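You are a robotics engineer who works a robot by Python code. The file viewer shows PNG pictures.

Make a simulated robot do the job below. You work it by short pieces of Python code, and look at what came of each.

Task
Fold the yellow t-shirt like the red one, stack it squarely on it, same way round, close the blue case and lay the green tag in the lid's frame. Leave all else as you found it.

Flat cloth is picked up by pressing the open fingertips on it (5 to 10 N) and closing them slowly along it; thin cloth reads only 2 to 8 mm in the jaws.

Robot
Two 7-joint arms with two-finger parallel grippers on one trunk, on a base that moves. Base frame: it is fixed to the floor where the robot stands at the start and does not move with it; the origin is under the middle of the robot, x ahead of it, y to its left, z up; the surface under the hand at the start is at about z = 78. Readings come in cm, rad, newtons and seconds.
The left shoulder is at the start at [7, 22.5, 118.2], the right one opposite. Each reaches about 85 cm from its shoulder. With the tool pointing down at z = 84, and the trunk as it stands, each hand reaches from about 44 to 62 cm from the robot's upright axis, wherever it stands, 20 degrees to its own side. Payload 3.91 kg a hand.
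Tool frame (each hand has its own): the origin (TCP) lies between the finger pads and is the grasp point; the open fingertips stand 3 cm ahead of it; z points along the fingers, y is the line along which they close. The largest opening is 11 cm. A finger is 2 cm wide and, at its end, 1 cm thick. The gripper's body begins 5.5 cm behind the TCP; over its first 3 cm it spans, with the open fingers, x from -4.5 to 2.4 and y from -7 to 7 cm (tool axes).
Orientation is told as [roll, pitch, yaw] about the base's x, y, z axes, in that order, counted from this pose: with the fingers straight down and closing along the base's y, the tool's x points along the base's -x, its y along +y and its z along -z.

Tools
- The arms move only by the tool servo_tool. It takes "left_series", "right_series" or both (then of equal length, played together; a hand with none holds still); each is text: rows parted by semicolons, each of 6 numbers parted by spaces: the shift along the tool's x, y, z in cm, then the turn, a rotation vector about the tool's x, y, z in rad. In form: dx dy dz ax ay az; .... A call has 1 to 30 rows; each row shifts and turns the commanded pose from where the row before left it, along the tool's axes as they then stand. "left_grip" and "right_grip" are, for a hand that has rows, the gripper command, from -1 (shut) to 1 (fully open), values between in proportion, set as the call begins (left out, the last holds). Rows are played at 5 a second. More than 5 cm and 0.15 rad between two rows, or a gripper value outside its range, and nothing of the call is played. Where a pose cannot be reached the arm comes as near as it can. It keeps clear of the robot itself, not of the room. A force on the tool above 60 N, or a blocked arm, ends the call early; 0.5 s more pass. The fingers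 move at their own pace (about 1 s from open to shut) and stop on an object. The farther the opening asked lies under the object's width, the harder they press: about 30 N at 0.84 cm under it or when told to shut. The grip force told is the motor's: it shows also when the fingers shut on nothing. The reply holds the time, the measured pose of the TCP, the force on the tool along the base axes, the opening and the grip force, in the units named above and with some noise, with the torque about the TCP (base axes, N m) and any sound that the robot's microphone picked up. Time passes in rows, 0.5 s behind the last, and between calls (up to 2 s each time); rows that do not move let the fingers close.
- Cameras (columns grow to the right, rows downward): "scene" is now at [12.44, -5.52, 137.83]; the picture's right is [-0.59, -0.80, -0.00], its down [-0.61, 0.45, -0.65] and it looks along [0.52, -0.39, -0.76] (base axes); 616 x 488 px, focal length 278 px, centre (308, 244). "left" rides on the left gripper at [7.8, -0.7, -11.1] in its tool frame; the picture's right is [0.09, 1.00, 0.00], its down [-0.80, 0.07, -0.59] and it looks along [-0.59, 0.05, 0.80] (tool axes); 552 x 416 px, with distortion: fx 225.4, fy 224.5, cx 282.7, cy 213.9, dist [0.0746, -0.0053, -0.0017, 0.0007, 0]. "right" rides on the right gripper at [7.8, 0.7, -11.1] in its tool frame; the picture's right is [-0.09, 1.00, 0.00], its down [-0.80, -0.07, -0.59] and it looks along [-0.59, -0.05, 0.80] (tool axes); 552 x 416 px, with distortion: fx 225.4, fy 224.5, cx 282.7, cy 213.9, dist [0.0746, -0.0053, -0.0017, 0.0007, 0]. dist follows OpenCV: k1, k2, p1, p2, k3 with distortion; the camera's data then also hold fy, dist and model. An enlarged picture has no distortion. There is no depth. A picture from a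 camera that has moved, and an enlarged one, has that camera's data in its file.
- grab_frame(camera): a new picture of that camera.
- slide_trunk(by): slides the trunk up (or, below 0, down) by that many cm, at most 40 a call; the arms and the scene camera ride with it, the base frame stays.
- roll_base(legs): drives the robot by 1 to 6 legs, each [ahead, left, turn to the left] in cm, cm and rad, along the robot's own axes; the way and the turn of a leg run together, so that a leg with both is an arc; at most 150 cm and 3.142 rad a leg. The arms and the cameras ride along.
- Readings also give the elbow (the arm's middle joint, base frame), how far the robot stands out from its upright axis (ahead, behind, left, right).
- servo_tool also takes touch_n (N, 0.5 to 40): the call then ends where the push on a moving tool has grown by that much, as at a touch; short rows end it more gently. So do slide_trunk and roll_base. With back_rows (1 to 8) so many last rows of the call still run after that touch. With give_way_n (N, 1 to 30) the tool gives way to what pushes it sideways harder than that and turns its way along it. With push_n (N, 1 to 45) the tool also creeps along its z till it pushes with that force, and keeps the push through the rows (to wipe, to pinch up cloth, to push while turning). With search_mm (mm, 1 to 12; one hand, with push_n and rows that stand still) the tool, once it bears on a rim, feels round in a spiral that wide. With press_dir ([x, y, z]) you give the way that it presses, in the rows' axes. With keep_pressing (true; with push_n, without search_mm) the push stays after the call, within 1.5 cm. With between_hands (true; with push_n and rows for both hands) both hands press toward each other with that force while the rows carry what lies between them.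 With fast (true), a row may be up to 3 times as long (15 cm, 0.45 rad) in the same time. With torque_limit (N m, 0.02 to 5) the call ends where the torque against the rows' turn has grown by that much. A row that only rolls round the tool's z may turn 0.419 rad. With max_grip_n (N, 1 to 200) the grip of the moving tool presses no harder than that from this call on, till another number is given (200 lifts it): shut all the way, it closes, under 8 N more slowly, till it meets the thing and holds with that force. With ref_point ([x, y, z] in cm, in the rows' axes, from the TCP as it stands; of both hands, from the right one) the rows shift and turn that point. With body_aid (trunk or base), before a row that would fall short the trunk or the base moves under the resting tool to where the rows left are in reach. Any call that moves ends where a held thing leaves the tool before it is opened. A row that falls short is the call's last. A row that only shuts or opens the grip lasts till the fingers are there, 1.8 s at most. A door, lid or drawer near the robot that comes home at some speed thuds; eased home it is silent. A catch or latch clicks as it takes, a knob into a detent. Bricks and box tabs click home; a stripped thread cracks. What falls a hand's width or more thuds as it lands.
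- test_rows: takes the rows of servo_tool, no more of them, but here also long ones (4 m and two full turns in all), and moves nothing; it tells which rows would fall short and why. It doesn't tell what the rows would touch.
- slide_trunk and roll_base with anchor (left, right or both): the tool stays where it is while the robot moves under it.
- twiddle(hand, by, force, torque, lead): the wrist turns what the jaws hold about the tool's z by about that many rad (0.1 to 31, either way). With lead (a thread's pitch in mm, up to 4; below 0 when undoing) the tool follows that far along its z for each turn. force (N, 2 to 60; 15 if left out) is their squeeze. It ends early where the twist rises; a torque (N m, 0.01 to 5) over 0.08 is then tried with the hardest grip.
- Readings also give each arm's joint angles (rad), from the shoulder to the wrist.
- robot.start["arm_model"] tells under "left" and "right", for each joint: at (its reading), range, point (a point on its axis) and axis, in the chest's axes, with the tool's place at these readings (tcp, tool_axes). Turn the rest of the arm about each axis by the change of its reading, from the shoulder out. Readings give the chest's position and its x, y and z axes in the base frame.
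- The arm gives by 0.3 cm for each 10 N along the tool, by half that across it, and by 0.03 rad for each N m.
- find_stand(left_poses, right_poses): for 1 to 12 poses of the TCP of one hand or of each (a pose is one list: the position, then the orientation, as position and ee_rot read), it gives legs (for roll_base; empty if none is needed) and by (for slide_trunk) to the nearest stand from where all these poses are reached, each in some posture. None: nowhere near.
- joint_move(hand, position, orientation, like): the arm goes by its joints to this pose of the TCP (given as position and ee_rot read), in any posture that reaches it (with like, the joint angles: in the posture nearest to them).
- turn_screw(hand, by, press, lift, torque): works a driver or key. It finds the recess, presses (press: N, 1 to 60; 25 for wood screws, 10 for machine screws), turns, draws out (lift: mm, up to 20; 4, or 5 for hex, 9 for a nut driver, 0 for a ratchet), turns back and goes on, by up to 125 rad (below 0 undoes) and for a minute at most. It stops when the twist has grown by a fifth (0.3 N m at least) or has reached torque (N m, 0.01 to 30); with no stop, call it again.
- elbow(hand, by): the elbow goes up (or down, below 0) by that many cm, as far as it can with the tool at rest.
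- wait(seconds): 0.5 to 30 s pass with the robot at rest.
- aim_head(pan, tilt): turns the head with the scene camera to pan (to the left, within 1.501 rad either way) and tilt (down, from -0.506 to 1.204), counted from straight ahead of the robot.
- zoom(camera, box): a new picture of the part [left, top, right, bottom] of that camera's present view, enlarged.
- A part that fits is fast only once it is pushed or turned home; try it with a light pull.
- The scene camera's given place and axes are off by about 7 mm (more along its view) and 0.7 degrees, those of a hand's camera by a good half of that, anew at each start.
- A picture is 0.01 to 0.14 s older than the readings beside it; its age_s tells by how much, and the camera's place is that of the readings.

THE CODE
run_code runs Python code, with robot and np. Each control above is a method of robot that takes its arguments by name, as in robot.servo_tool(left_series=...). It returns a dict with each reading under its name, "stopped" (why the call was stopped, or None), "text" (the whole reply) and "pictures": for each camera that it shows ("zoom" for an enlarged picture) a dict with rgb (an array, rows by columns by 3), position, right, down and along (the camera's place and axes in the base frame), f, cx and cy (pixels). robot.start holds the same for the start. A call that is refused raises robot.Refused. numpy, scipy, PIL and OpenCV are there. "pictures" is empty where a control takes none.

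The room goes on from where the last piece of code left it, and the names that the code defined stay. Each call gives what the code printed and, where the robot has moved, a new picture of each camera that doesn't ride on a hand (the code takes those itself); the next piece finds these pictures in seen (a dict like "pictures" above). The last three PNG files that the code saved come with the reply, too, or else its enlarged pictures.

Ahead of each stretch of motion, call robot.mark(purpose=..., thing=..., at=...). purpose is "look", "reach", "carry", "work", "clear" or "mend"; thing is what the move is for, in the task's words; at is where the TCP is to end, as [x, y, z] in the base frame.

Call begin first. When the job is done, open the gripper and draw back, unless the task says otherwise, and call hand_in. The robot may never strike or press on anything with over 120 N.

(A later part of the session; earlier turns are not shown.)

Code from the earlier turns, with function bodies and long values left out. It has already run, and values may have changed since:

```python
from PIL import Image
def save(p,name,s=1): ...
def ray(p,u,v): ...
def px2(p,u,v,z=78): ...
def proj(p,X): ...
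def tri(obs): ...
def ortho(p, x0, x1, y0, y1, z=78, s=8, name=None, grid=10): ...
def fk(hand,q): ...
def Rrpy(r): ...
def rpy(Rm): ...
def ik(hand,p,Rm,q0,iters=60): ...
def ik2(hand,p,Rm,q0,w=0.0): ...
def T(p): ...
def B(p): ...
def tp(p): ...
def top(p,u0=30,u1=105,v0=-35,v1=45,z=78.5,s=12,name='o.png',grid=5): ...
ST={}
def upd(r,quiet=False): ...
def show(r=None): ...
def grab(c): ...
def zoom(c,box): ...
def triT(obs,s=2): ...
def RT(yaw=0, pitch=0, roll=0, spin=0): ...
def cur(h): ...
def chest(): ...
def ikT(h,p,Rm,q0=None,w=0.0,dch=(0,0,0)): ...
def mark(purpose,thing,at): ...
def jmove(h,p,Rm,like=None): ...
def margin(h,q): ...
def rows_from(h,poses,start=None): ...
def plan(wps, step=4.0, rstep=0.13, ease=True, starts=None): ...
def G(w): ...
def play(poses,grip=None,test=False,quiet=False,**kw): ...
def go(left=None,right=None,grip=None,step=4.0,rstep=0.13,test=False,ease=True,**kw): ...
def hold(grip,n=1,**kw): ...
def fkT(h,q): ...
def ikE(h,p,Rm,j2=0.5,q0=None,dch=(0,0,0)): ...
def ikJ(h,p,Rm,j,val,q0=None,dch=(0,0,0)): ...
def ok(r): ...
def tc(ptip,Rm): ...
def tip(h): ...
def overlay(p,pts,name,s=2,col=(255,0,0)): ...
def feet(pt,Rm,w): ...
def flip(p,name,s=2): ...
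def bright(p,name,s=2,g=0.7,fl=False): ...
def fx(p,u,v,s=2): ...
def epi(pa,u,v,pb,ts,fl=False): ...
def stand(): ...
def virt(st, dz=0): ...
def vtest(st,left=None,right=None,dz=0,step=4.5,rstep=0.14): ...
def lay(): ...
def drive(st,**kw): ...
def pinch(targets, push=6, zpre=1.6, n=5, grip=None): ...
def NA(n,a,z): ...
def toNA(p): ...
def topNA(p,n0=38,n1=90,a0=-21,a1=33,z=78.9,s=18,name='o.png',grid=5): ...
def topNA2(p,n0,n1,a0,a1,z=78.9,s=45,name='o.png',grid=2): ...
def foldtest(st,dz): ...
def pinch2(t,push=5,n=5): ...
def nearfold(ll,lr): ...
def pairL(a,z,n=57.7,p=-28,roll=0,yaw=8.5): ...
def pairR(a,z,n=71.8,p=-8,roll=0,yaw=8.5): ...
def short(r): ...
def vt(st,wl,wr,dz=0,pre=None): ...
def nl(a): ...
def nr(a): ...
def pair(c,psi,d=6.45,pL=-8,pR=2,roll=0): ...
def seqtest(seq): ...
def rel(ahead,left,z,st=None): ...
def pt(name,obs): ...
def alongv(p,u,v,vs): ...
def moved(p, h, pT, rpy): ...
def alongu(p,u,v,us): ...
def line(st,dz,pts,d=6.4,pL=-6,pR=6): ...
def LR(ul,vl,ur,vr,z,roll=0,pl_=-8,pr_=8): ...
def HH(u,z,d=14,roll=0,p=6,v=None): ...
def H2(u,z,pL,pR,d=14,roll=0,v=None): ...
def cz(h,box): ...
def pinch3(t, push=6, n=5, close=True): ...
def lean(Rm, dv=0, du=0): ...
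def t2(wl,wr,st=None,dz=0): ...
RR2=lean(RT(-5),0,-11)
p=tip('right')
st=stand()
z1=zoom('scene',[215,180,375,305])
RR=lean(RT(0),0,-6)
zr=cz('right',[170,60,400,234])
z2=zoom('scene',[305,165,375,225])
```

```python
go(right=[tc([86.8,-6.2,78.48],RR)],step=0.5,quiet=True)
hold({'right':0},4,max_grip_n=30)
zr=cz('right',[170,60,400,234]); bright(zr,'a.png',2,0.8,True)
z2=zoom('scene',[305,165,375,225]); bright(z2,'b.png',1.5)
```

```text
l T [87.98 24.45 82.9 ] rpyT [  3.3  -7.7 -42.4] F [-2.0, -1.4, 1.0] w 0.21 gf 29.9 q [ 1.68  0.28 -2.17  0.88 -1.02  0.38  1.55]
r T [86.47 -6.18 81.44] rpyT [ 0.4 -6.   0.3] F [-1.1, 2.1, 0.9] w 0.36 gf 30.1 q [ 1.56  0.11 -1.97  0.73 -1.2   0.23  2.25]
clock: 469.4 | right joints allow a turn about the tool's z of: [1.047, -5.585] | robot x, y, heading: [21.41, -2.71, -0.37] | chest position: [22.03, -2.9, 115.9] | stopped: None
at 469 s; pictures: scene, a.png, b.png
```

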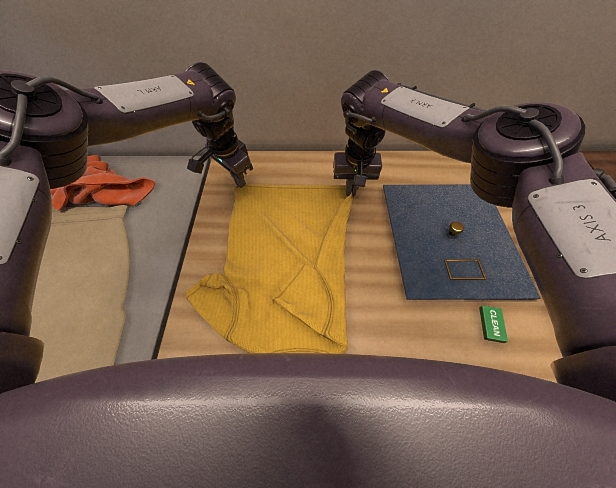

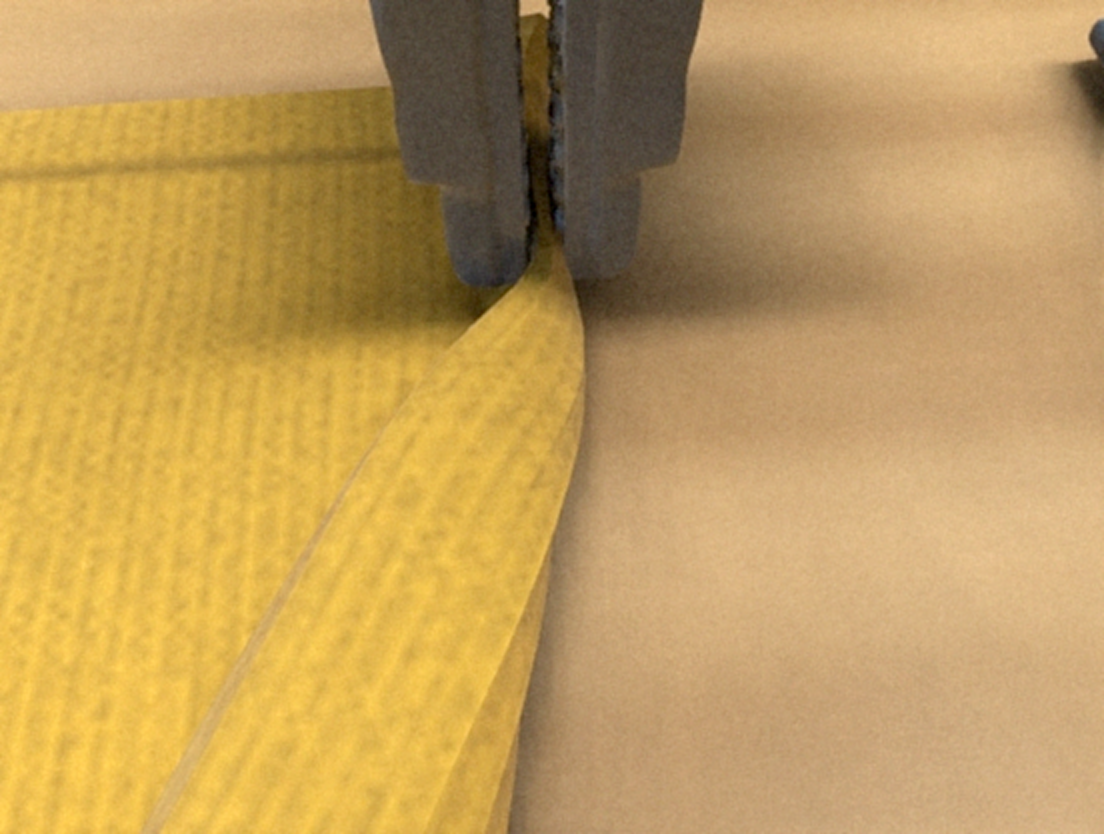

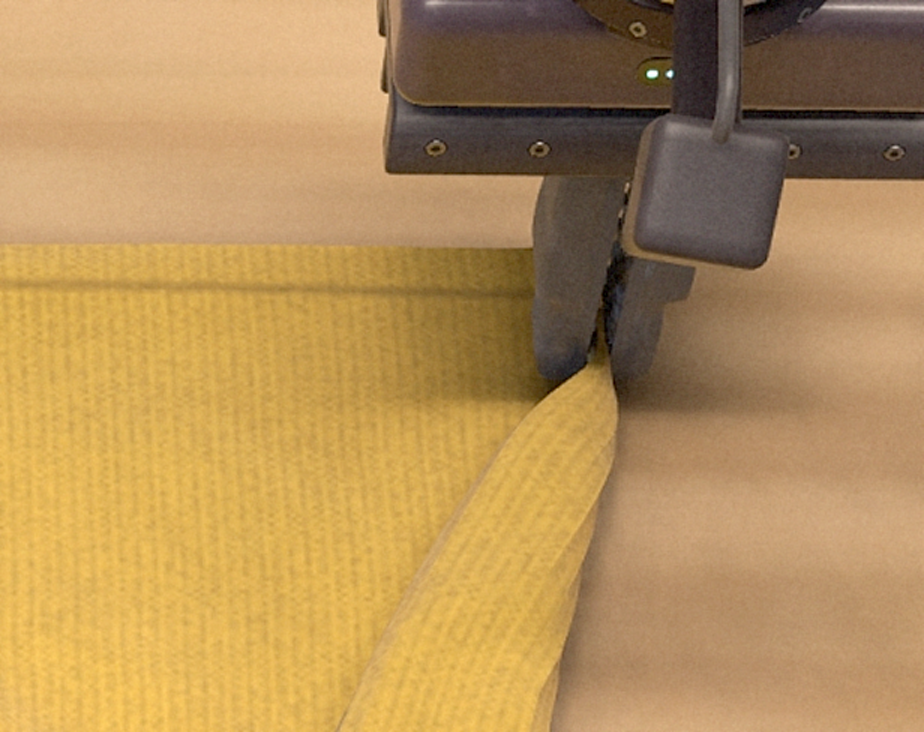

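```python
wr=[tc([86.7,-5.7,80.3],lean(RT(0),0,-8)),tc([86.6,-2.7,81.8],lean(RT(3),3,-11)),tc([86.5,0.9,80.2],lean(RT(5),6,-14))]
r=go(right=wr,test=True,step=1.2)
if ok(r):
    mark('work','yellow t-shirt',wr[-1][0])
    go(right=wr,step=1.2,rstep=0.08)
z1=zoom('scene',[190,160,390,360]); top(z1,45,95,-10,34,78.9,19,'b.png')
zr=cz('right',[120,20,450,260]); bright(zr,'c.png',1.8,0.8,True)
```

```text
9 rows: every row is in reach
l T [87.98 24.49 82.89] rpyT [  3.3  -7.7 -42.4] F [-2.1, -1.2, 1.1] w 0.21 gf 30.2 q [ 1.68  0.28 -2.17  0.88 -1.02  0.38  1.55]
r T [85.74  1.26 83.07] rpyT [ -7.2 -13.4   5. ] F [-1.1, 1.6, 0.5] w 0.36 gf 29.2 q [ 1.59 -0.04 -1.96  0.79 -1.22  0.03  2.38]
clock: 471.6 | right joints allow a turn about the tool's z of: [0.873, -5.76] | robot x, y, heading: [21.41, -2.71, -0.37] | chest position: [22.05, -2.86, 115.9] | stopped: None
at 472 s; pictures: scene, b.png, c.png
```

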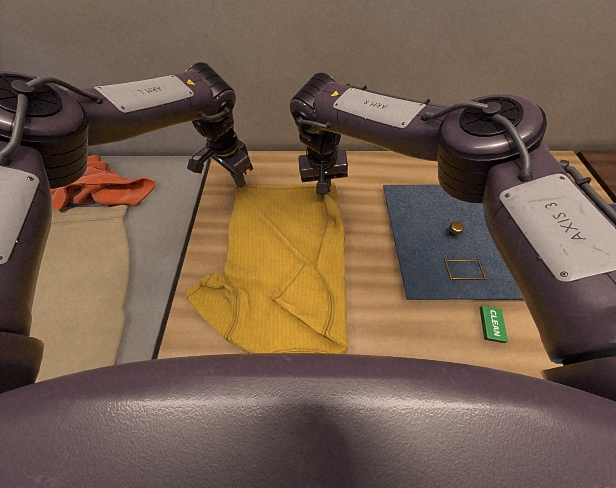

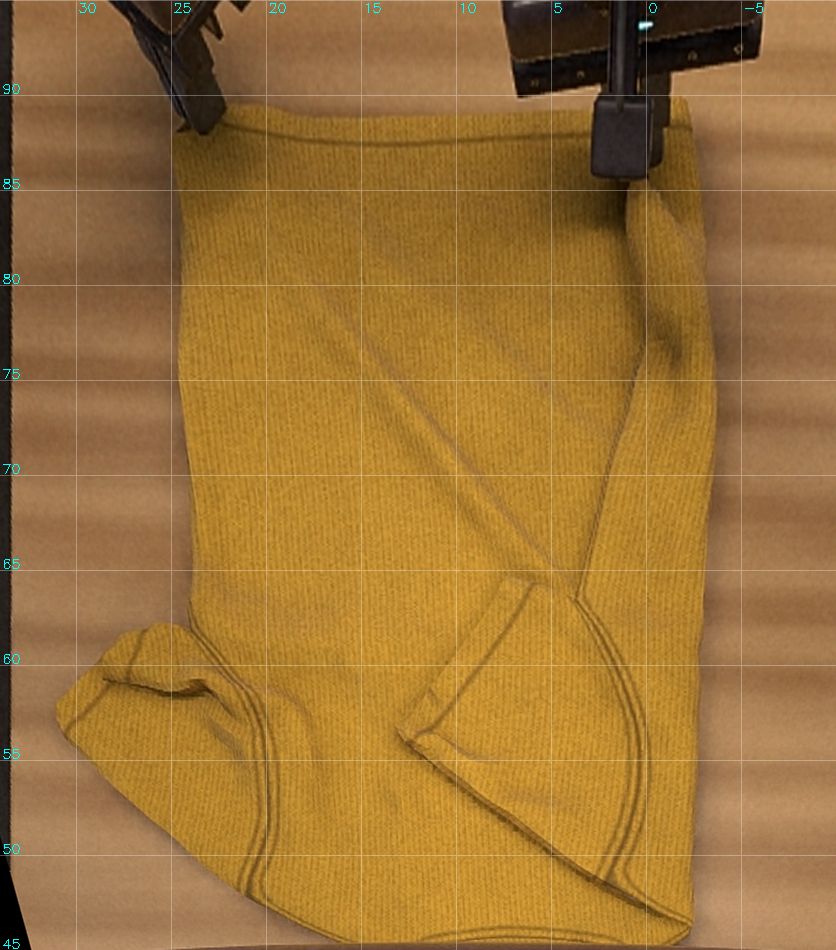

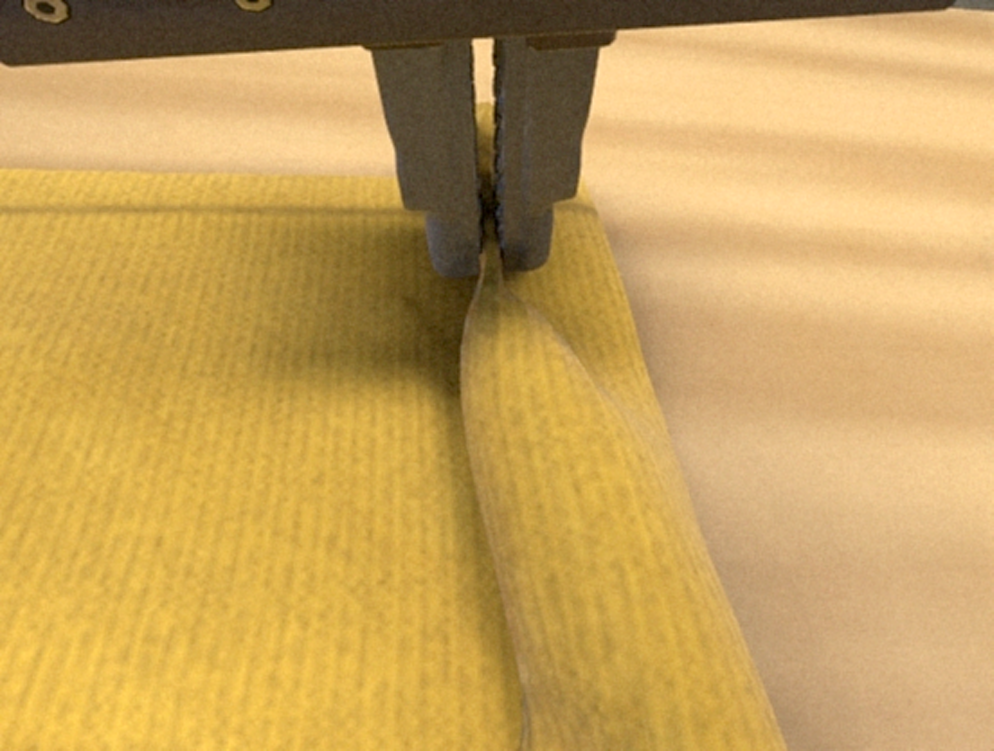

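```python
RRb=lean(RT(5),4,-15)
b=[tc([86.4,3.5,80.0],RRb)]
wl=[tc([88.3,24.0,81.2],lean(RT(-40),3,-8)),tc([88.0,21.5,84.5],lean(RT(-28),4,-9)),tc([87.7,16.5,86],lean(RT(-10),5,-10)),tc([87.6,11.5,83.3],lean(RT(8),5,-12)),tc([87.7,9.0,80.4],lean(RT(18),5,-13))]
wr=[tc([85.5,3.0,85],RRb),tc([82,-2,88],lean(RT(15),0,-12)),tc([79,-7,89],lean(RT(30),-3,-8)),tc([78,-9,89],lean(RT(45),-4,-6)),tc([78,-10,89],lean(RT(55),-5,-5))]
r=go(left=[cur('left')]+wl,right=b+wr,test=True)
if ok(r):
    mark('clear','yellow t-shirt',wr[0][0])
    go(right=b,grip={'right':4.0},step=0.5,ease=False,quiet=True)
    mark('work','yellow t-shirt',wl[-1][0])
    go(left=wl,right=wr,step=2.2,rstep=0.12)
z1=zoom('scene',[170,160,390,360]); top(z1,45,95,-10,34,78.9,19,'b.png'); bright(z1,'a.png',1.7)
zl=cz('left',[120,20,450,260]); bright(zl,'c.png',1.8,0.8,True)
```

```text
11 rows: every row is in reach
l T [87.12  9.21 83.28] rpyT [ -8.8 -10.6  17.8] F [-0.6, -1.6, 0.0] w 0.21 gf 30.1 q [ 1.54  0.09 -1.81  0.81 -1.14  0.06  2.64]
r T [ 77.75 -10.39  91.74] rpyT [-1.3 -7.4 55.3] F [-1.2, 0.8, -0.5] w 3.98 gf 0.0 q [ 1.93  0.54 -2.05  1.51 -1.17  0.3   1.59]
clock: 476.8 | left joints allow a turn about the tool's z of: [6.109, -2.793] | right joints allow a turn about the tool's z of: [1.571, -4.712] | robot x, y, heading: [21.41, -2.71, -0.37] | chest position: [21.95, -3.0, 115.86] | stopped: None
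at 477 s; pictures: scene, b.png, a.png, c.png
```

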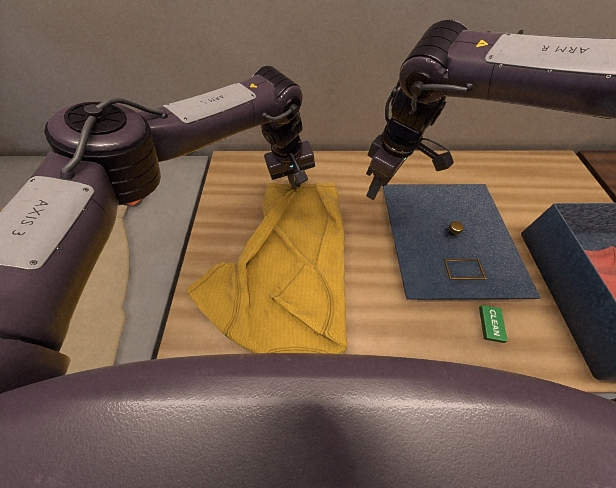

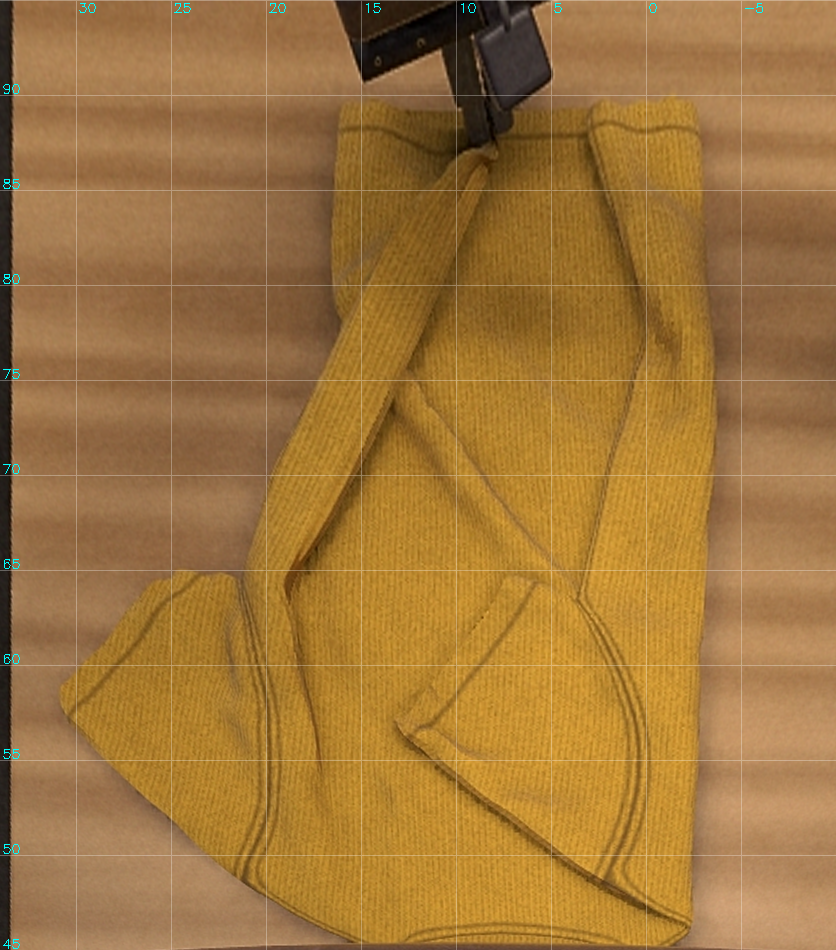

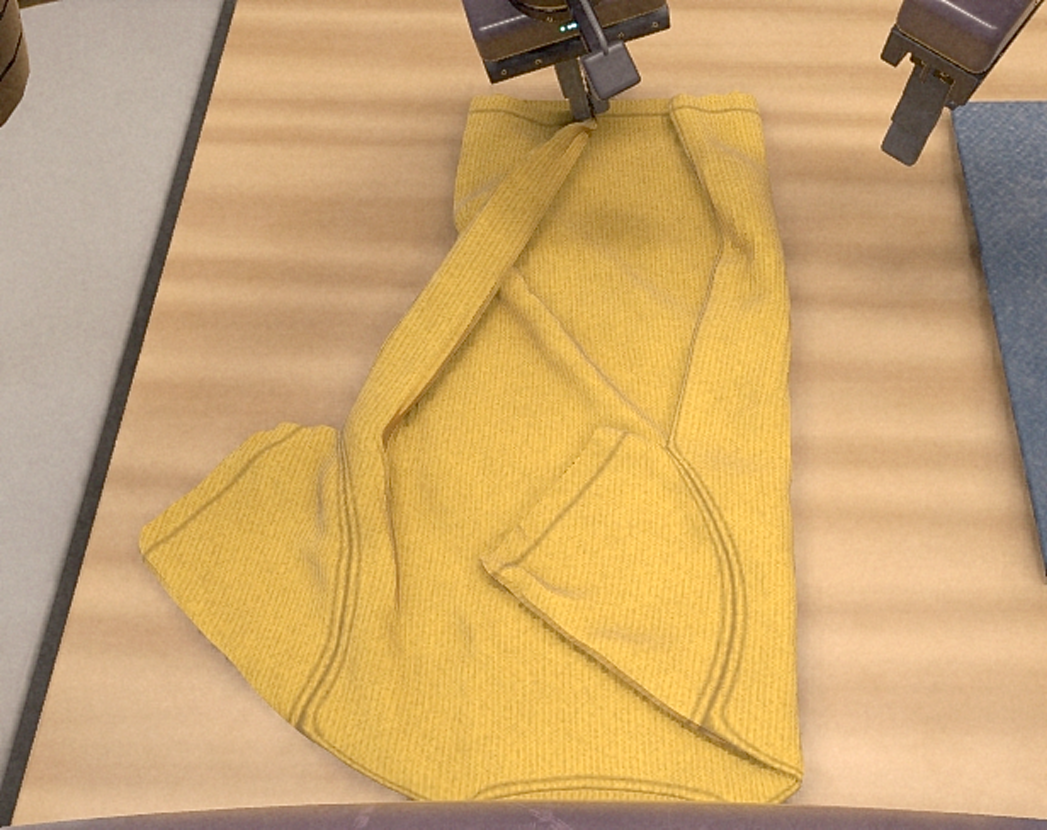

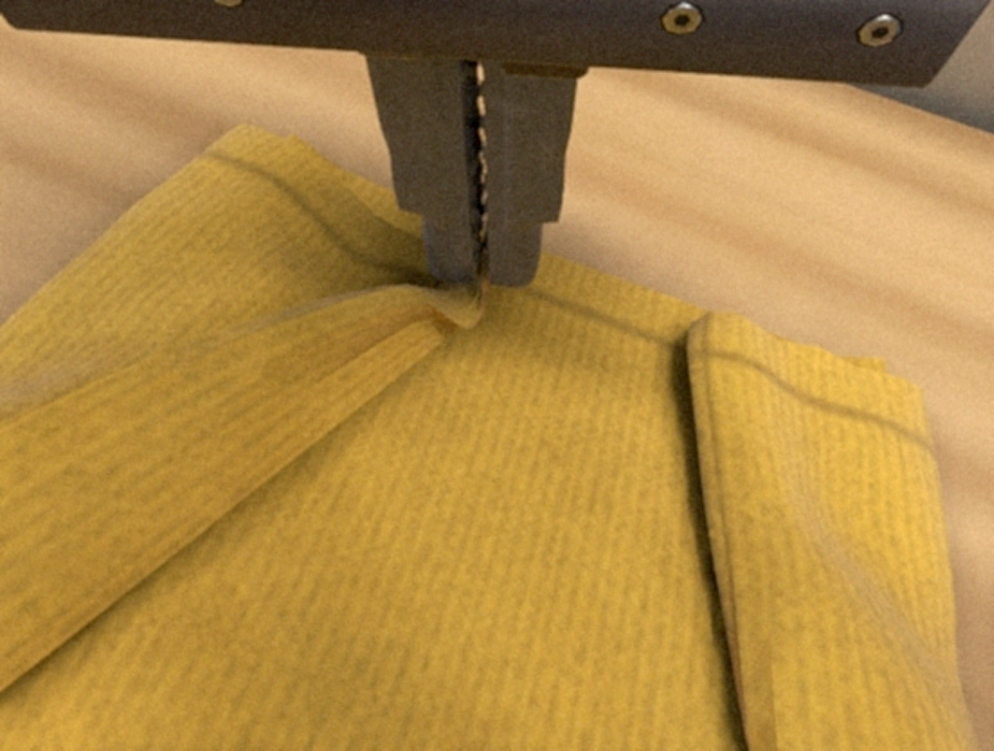

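```python
RLb=lean(RT(16),5,-15)
b=[tc([87.4,7.2,80.2],RLb)]
RL=lean(RT(-12),6,0); pL=np.array([58.0,30.9,78.4])
wl=[tc([86.5,7.6,85],RLb),tc([76,18,89],lean(RT(0),5,-8)),tc([62,29,86],lean(RT(-10),6,-1)),tc(pL+[0,0,3.5],RL)]
r=go(left=b+wl,test=True)
if ok(r):
    mark('clear','yellow t-shirt',wl[0][0])
    go(left=b,grip={'left':3.6},step=0.4,ease=False,quiet=True)
    mark('reach','yellow t-shirt',tc(pL,RL)[0])
    go(left=wl,step=3.5)
z1=zoom('scene',[170,160,390,360]); bright(z1,'a.png',1.7)
zl=cz('left',[170,60,400,234]); overlay(zl,feet(pL+[0,0,0.1],RL,3.6),'b.png'); top(zl,50,68,22,38,78.6,45,'c.png',grid=2)
```

```text
13 rows: every row is in reach
l T [58.03 31.23 84.79] rpyT [ -6.1  -1.3 -11.8] F [0.6, -1.8, 0.9] w 3.59 gf 0.0 q [ 1.83  1.22 -2.05  2.18 -1.25  0.01  2.29]
r T [ 77.77 -10.24  91.77] rpyT [-1.3 -7.3 55.3] F [-0.8, 1.2, 0.8] w 3.98 gf 0.1 q [ 1.93  0.53 -2.05  1.5  -1.16  0.3   1.59]
clock: 482.0 | left joints allow a turn about the tool's z of: [5.236, -0.698] | robot x, y, heading: [21.41, -2.71, -0.37] | chest position: [21.87, -2.81, 115.87] | stopped: None
at 482 s; pictures: scene, a.png, b.png, c.png
```

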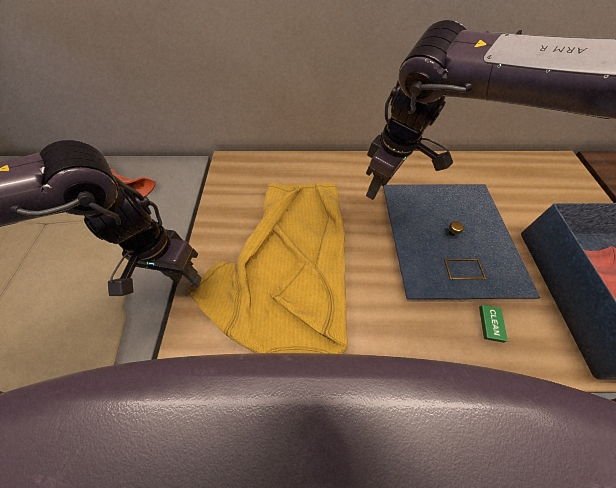

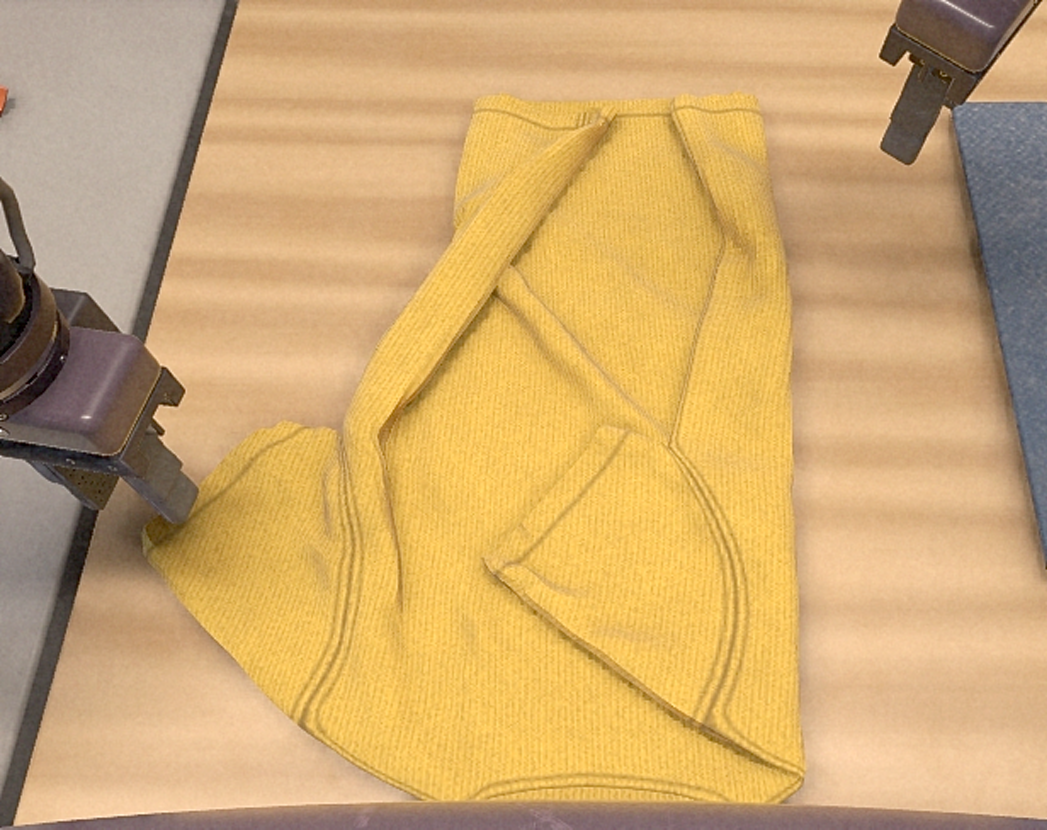

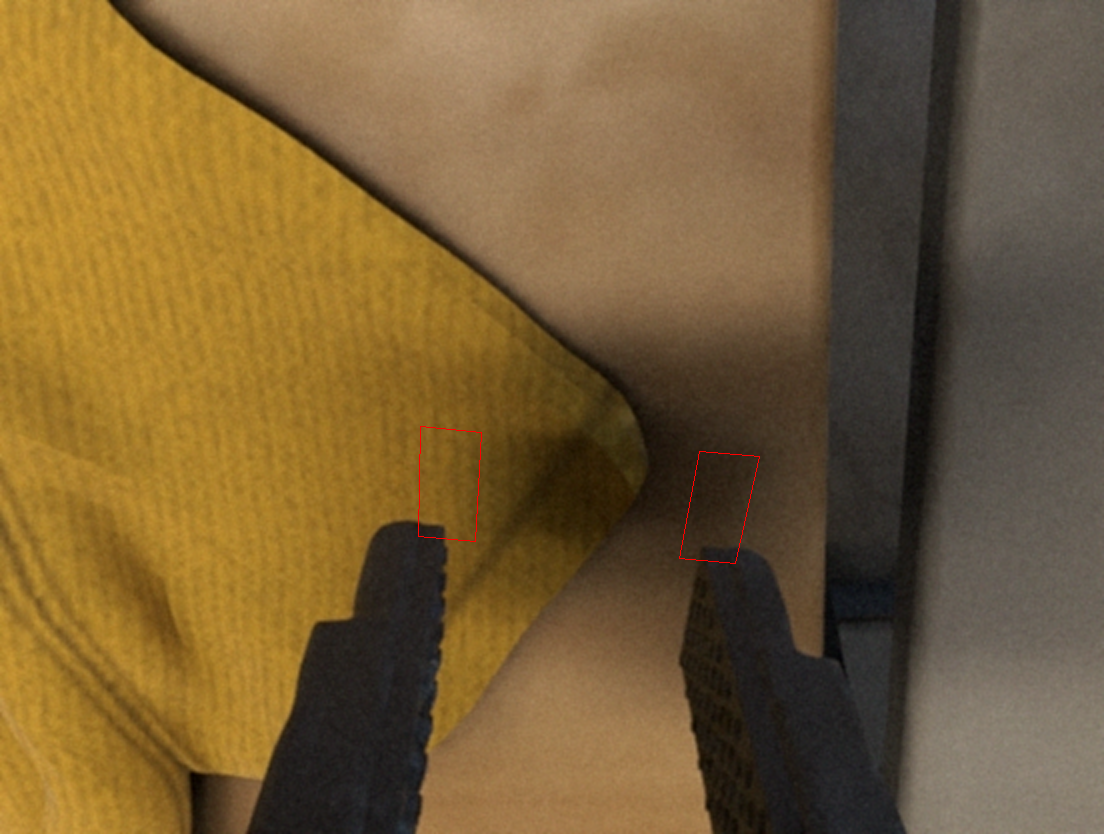

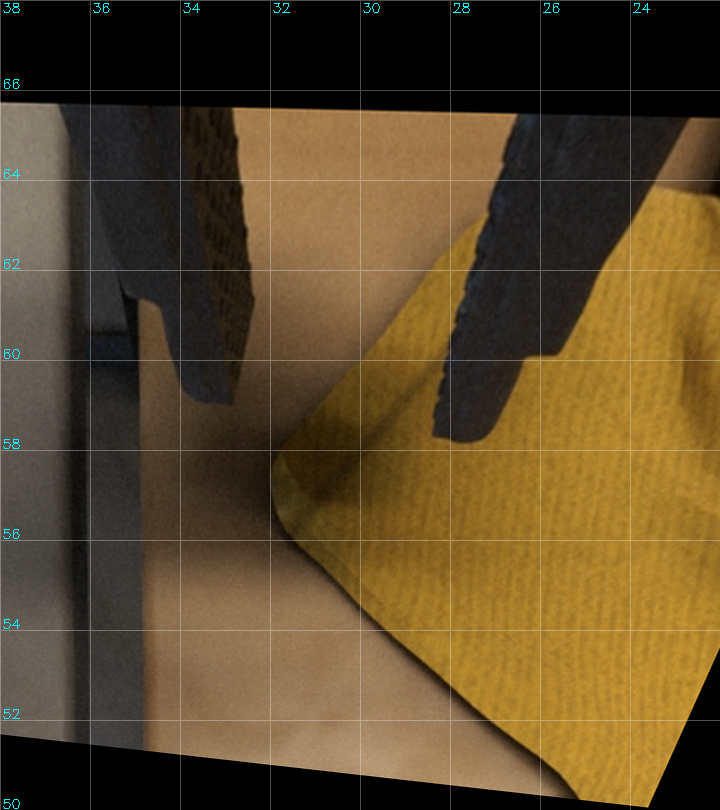

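```python
RL=lean(RT(-7),6,0); pL=np.array([57.2,31.2,78.4])
wl=[tc([56.8,30.6,82],lean(RT(-8),6)),tc([56.0,26,88],lean(RT(-10),7)),tc([55.4,17.5,90.5],lean(RT(-13),8)),tc([55.0,10,87.5],lean(RT(-16),8)),tc([55.0,5.2,82.6],lean(RT(-18),8))]
r=go(left=[tc(pL,RL)]+wl,test=True)
if ok(r):
    mark('reach','yellow t-shirt',tc(pL,RL)[0])
    go(left=[tc(pL+[0,0,1.3],RL)],step=1.5,quiet=True)
    pinch3({'left':(pL,RL)})
    if ST['left_grip_width']>0.1:
        mark('work','yellow t-shirt',wl[-1][0])
        go(left=wl,step=2.0,rstep=0.1)
z1=zoom('scene',[190,160,390,360]); bright(z1,'a.png',1.7); top(z1,45,95,-10,34,78.9,19,'b.png')
zl=cz('left',[60,0,500,330]); bright(zl,'c.png',1.8,0.8,True)
```

```text
11 rows: every row is in reach
down {'left': (array([57.2 , 31.15, 78.33]), [-0.6, -0.8, 6.4])}
l T [57.21 31.4  81.2 ] rpyT [-6.2 -1.1 -7.4] F [-1.1, -2.2, 6.3] w 0.23 gf 30.0 q [ 1.74  1.23 -2.08  2.16 -1.16 -0.08  2.33]
r T [ 77.75 -10.26  91.78] rpyT [-1.3 -7.4 55.3] F [-0.8, 0.7, 0.8] w 3.98 gf 0.1 q [ 1.93  0.53 -2.05  1.5  -1.16  0.3   1.59]
clock: 486.3 | left joints allow a turn about the tool's z of: [5.411, -0.698] | robot x, y, heading: [21.41, -2.71, -0.37] | chest position: [21.82, -2.82, 115.87] | stopped: None
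tips {'left': array([57.23, 31.07, 78.22])}
l T [55.07  5.56 85.31] rpyT [ -7.8  -2.3 -17.6] F [-0.3, -2.4, 0.5] w 0.23 gf 30.3 q [ 1.74  0.37 -1.89  2.1  -1.13 -0.01  2.97]
r T [ 77.75 -10.33  91.77] rpyT [-1.3 -7.4 55.3] F [-1.5, 0.2, 0.6] w 3.98 gf 0.1 q [ 1.93  0.53 -2.05  1.5  -1.17  0.3   1.59]
clock: 490.7 | left joints allow a turn about the tool's z of: [6.283, 0.0] | robot x, y, heading: [21.41, -2.71, -0.37] | chest position: [21.86, -2.94, 115.85] | stopped: None
at 491 s; pictures: scene, a.png, b.png, c.png
```

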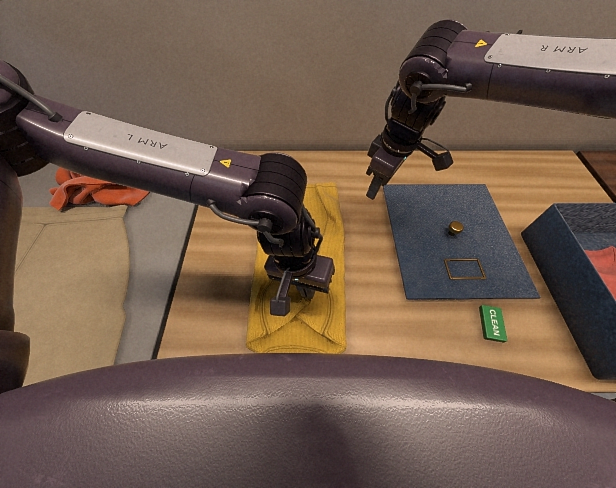

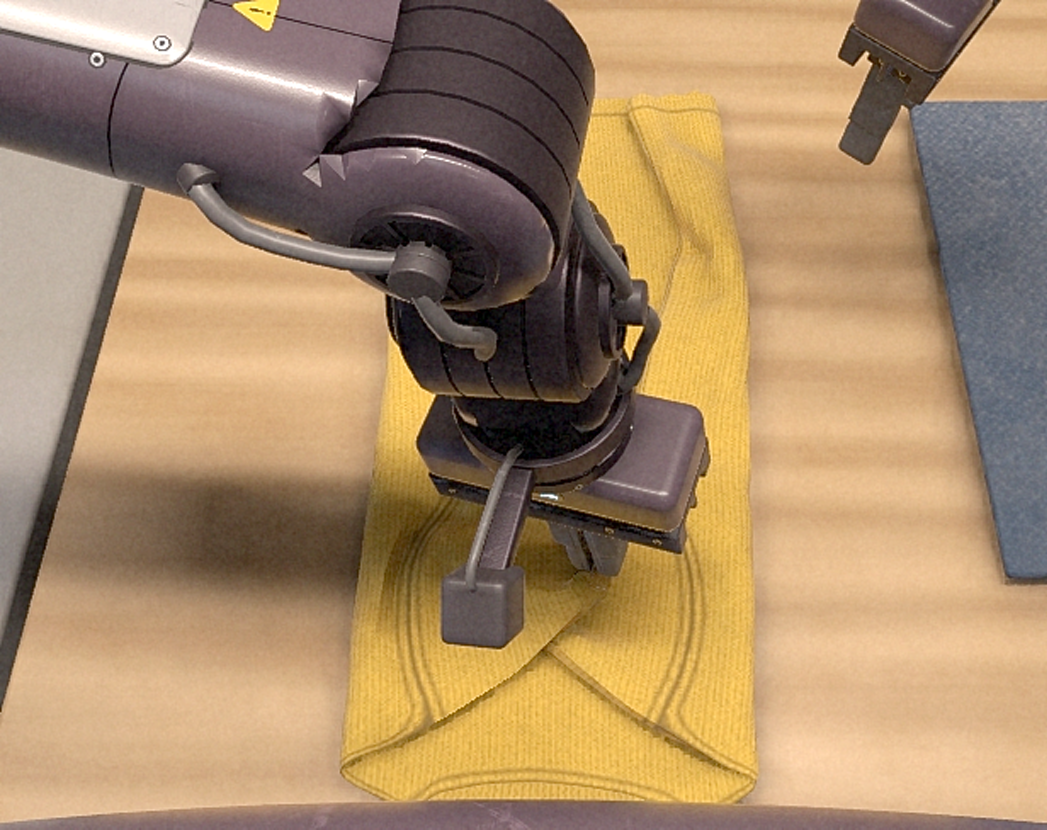

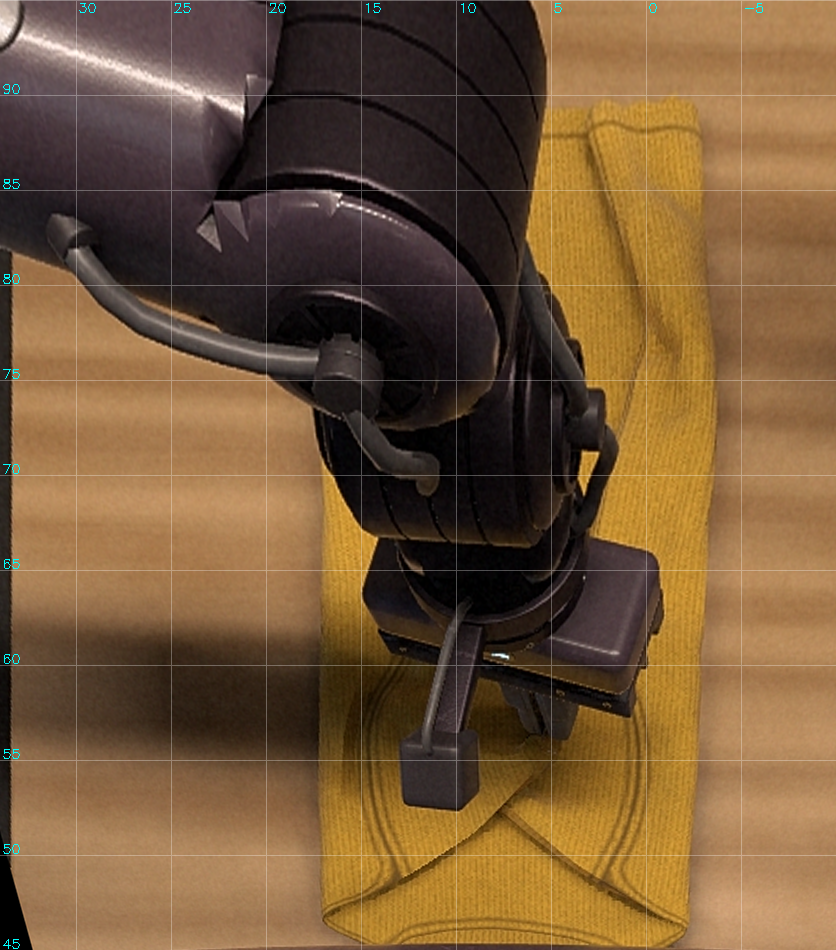

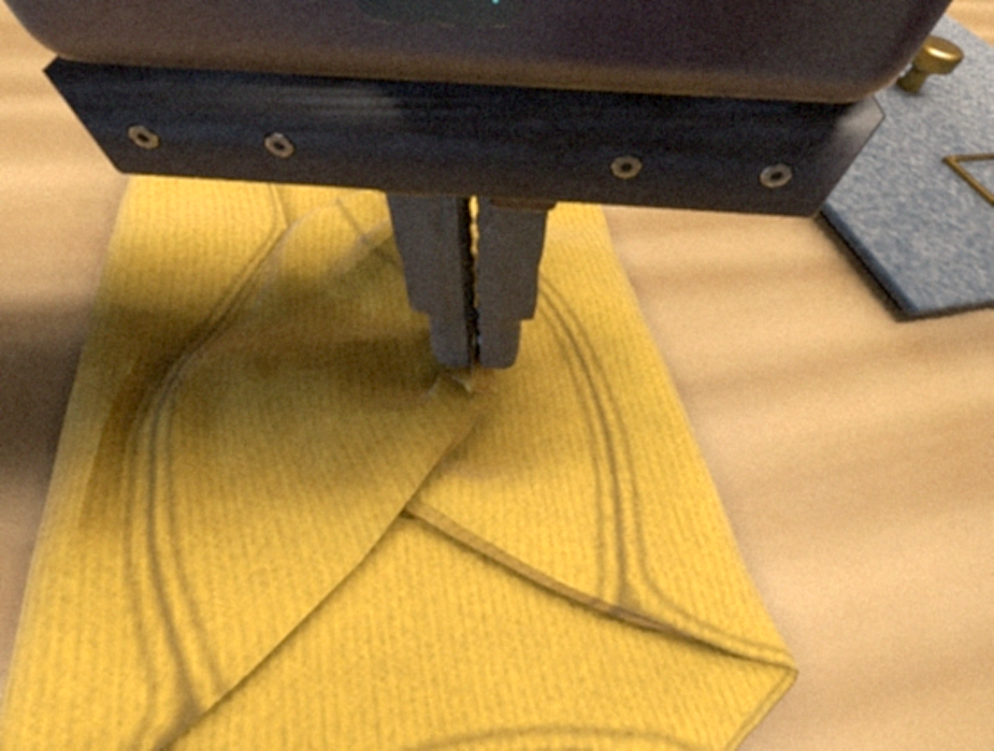

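```python
RLa=lean(RT(-20),6)
mark('work','yellow t-shirt',tc([55,2.9,81],RLa)[0])
go(left=[tc([55.0,2.9,81.1],RLa)],step=0.8)
z1=zoom('scene',[190,160,390,360]); top(z1,45,95,-10,34,78.9,19,'b.png')
```

```text
l T [54.96  3.3  84.09] rpyT [ -5.4  -2.2 -19.8] F [0.2, -2.0, 1.0] w 0.23 gf 29.9 q [ 1.72  0.24 -1.9   2.02 -1.15 -0.02  2.97]
r T [ 77.77 -10.37  91.75] rpyT [-1.3 -7.4 55.3] F [-1.2, 0.4, 0.3] w 3.98 gf 0.0 q [ 1.93  0.53 -2.05  1.5  -1.17  0.3   1.59]
clock: 492.6 | left joints allow a turn about the tool's z of: [5.585, 0.0] | robot x, y, heading: [21.41, -2.71, -0.37] | chest position: [21.86, -2.98, 115.85] | stopped: None
at 493 s; pictures: scene, b.png
```

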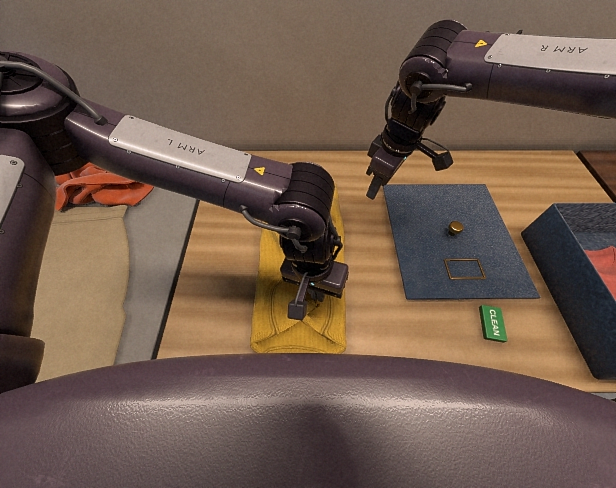

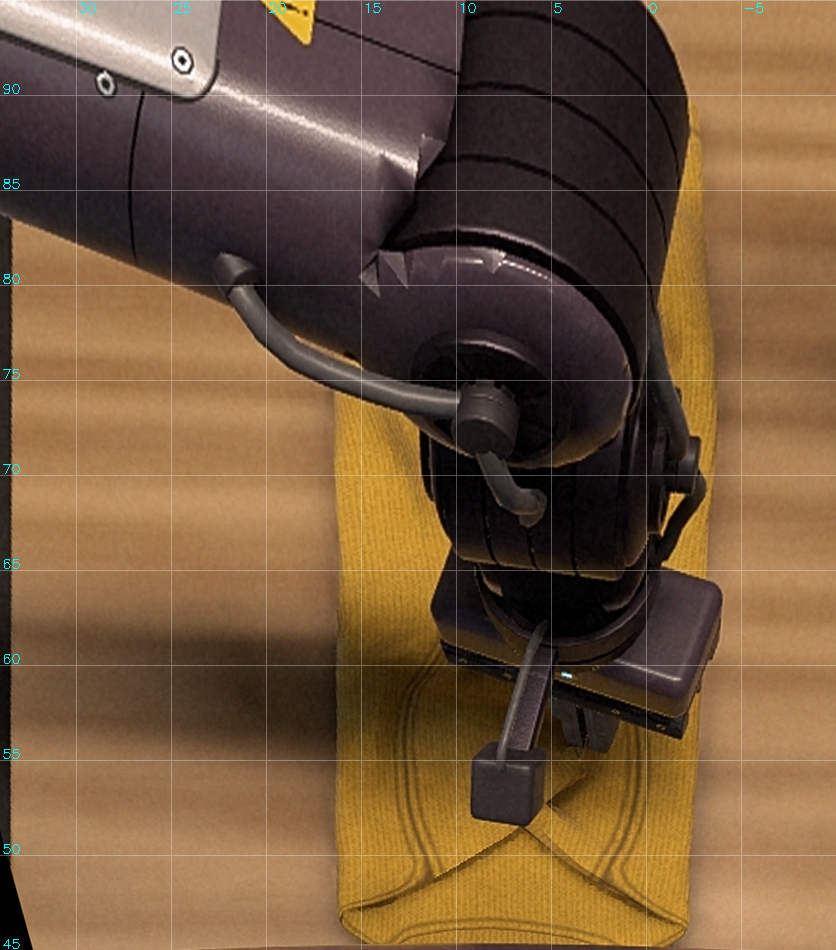

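```python
b=[tc([54.7,1.4,81.4],RLa)]
Vc=6.8
hv=pair([85,Vc,86],-90,6.6,-7,5,roll=10)
wl=[tc([55,1.8,86.5],RLa),tc([64,8,90],lean(RT(-42),7,-3)),tc([77,13,89.5],lean(RT(-72),7,-7)),hv[0]]
wr=[tc([78,-10,89],lean(RT(57),-5,-5)),tc([79,-8.5,89],lean(RT(65),-5,-6)),tc([82,-3.5,88],lean(RT(78),-5,-8)),hv[1]]
r=go(left=b+wl,right=[cur('right')]+wr,test=True)
if ok(r):
    mark('clear','yellow t-shirt',wl[0][0])
    go(left=b,grip={'left':3.8},step=0.4,ease=False,quiet=True)
    mark('reach','yellow t-shirt',hv[0][0])
    go(left=wl,right=wr,step=3.5)
z1=zoom('scene',[200,160,400,360]); bright(z1,'a.png',1.7); top(z1,43,95,-10,26,78.9,19,'b.png')
pl=grab('left'); pr=grab('right')
Image.fromarray(np.hstack([pl['rgb'][::-1,::-1],pr['rgb'][::-1,::-1]])).resize((1656,624),Image.LANCZOS).save('c.png')
```

```text
13 rows: every row is in reach
l T [84.39 13.73 88.81] rpyT [  9.8  -7.1 -90. ] F [0.1, -1.6, 0.7] w 3.85 gf 0.1 q [ 1.88  0.24 -2.2   1.21 -0.93  0.38  1.08]
r T [84.48  0.08 88.97] rpyT [-9.9 -5.  90.1] F [-1.5, 1.2, 0.4] w 3.98 gf 0.2 q [ 1.84  0.13 -2.14  1.11 -1.02  0.36  1.07]
clock: 497.9 | left joints allow a turn about the tool's z of: [4.363, -2.269] | right joints allow a turn about the tool's z of: [2.269, -4.363] | robot x, y, heading: [21.41, -2.71, -0.37] | chest position: [22.0, -2.91, 115.91] | stopped: None
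at 498 s; pictures: scene, a.png, b.png, c.png
```

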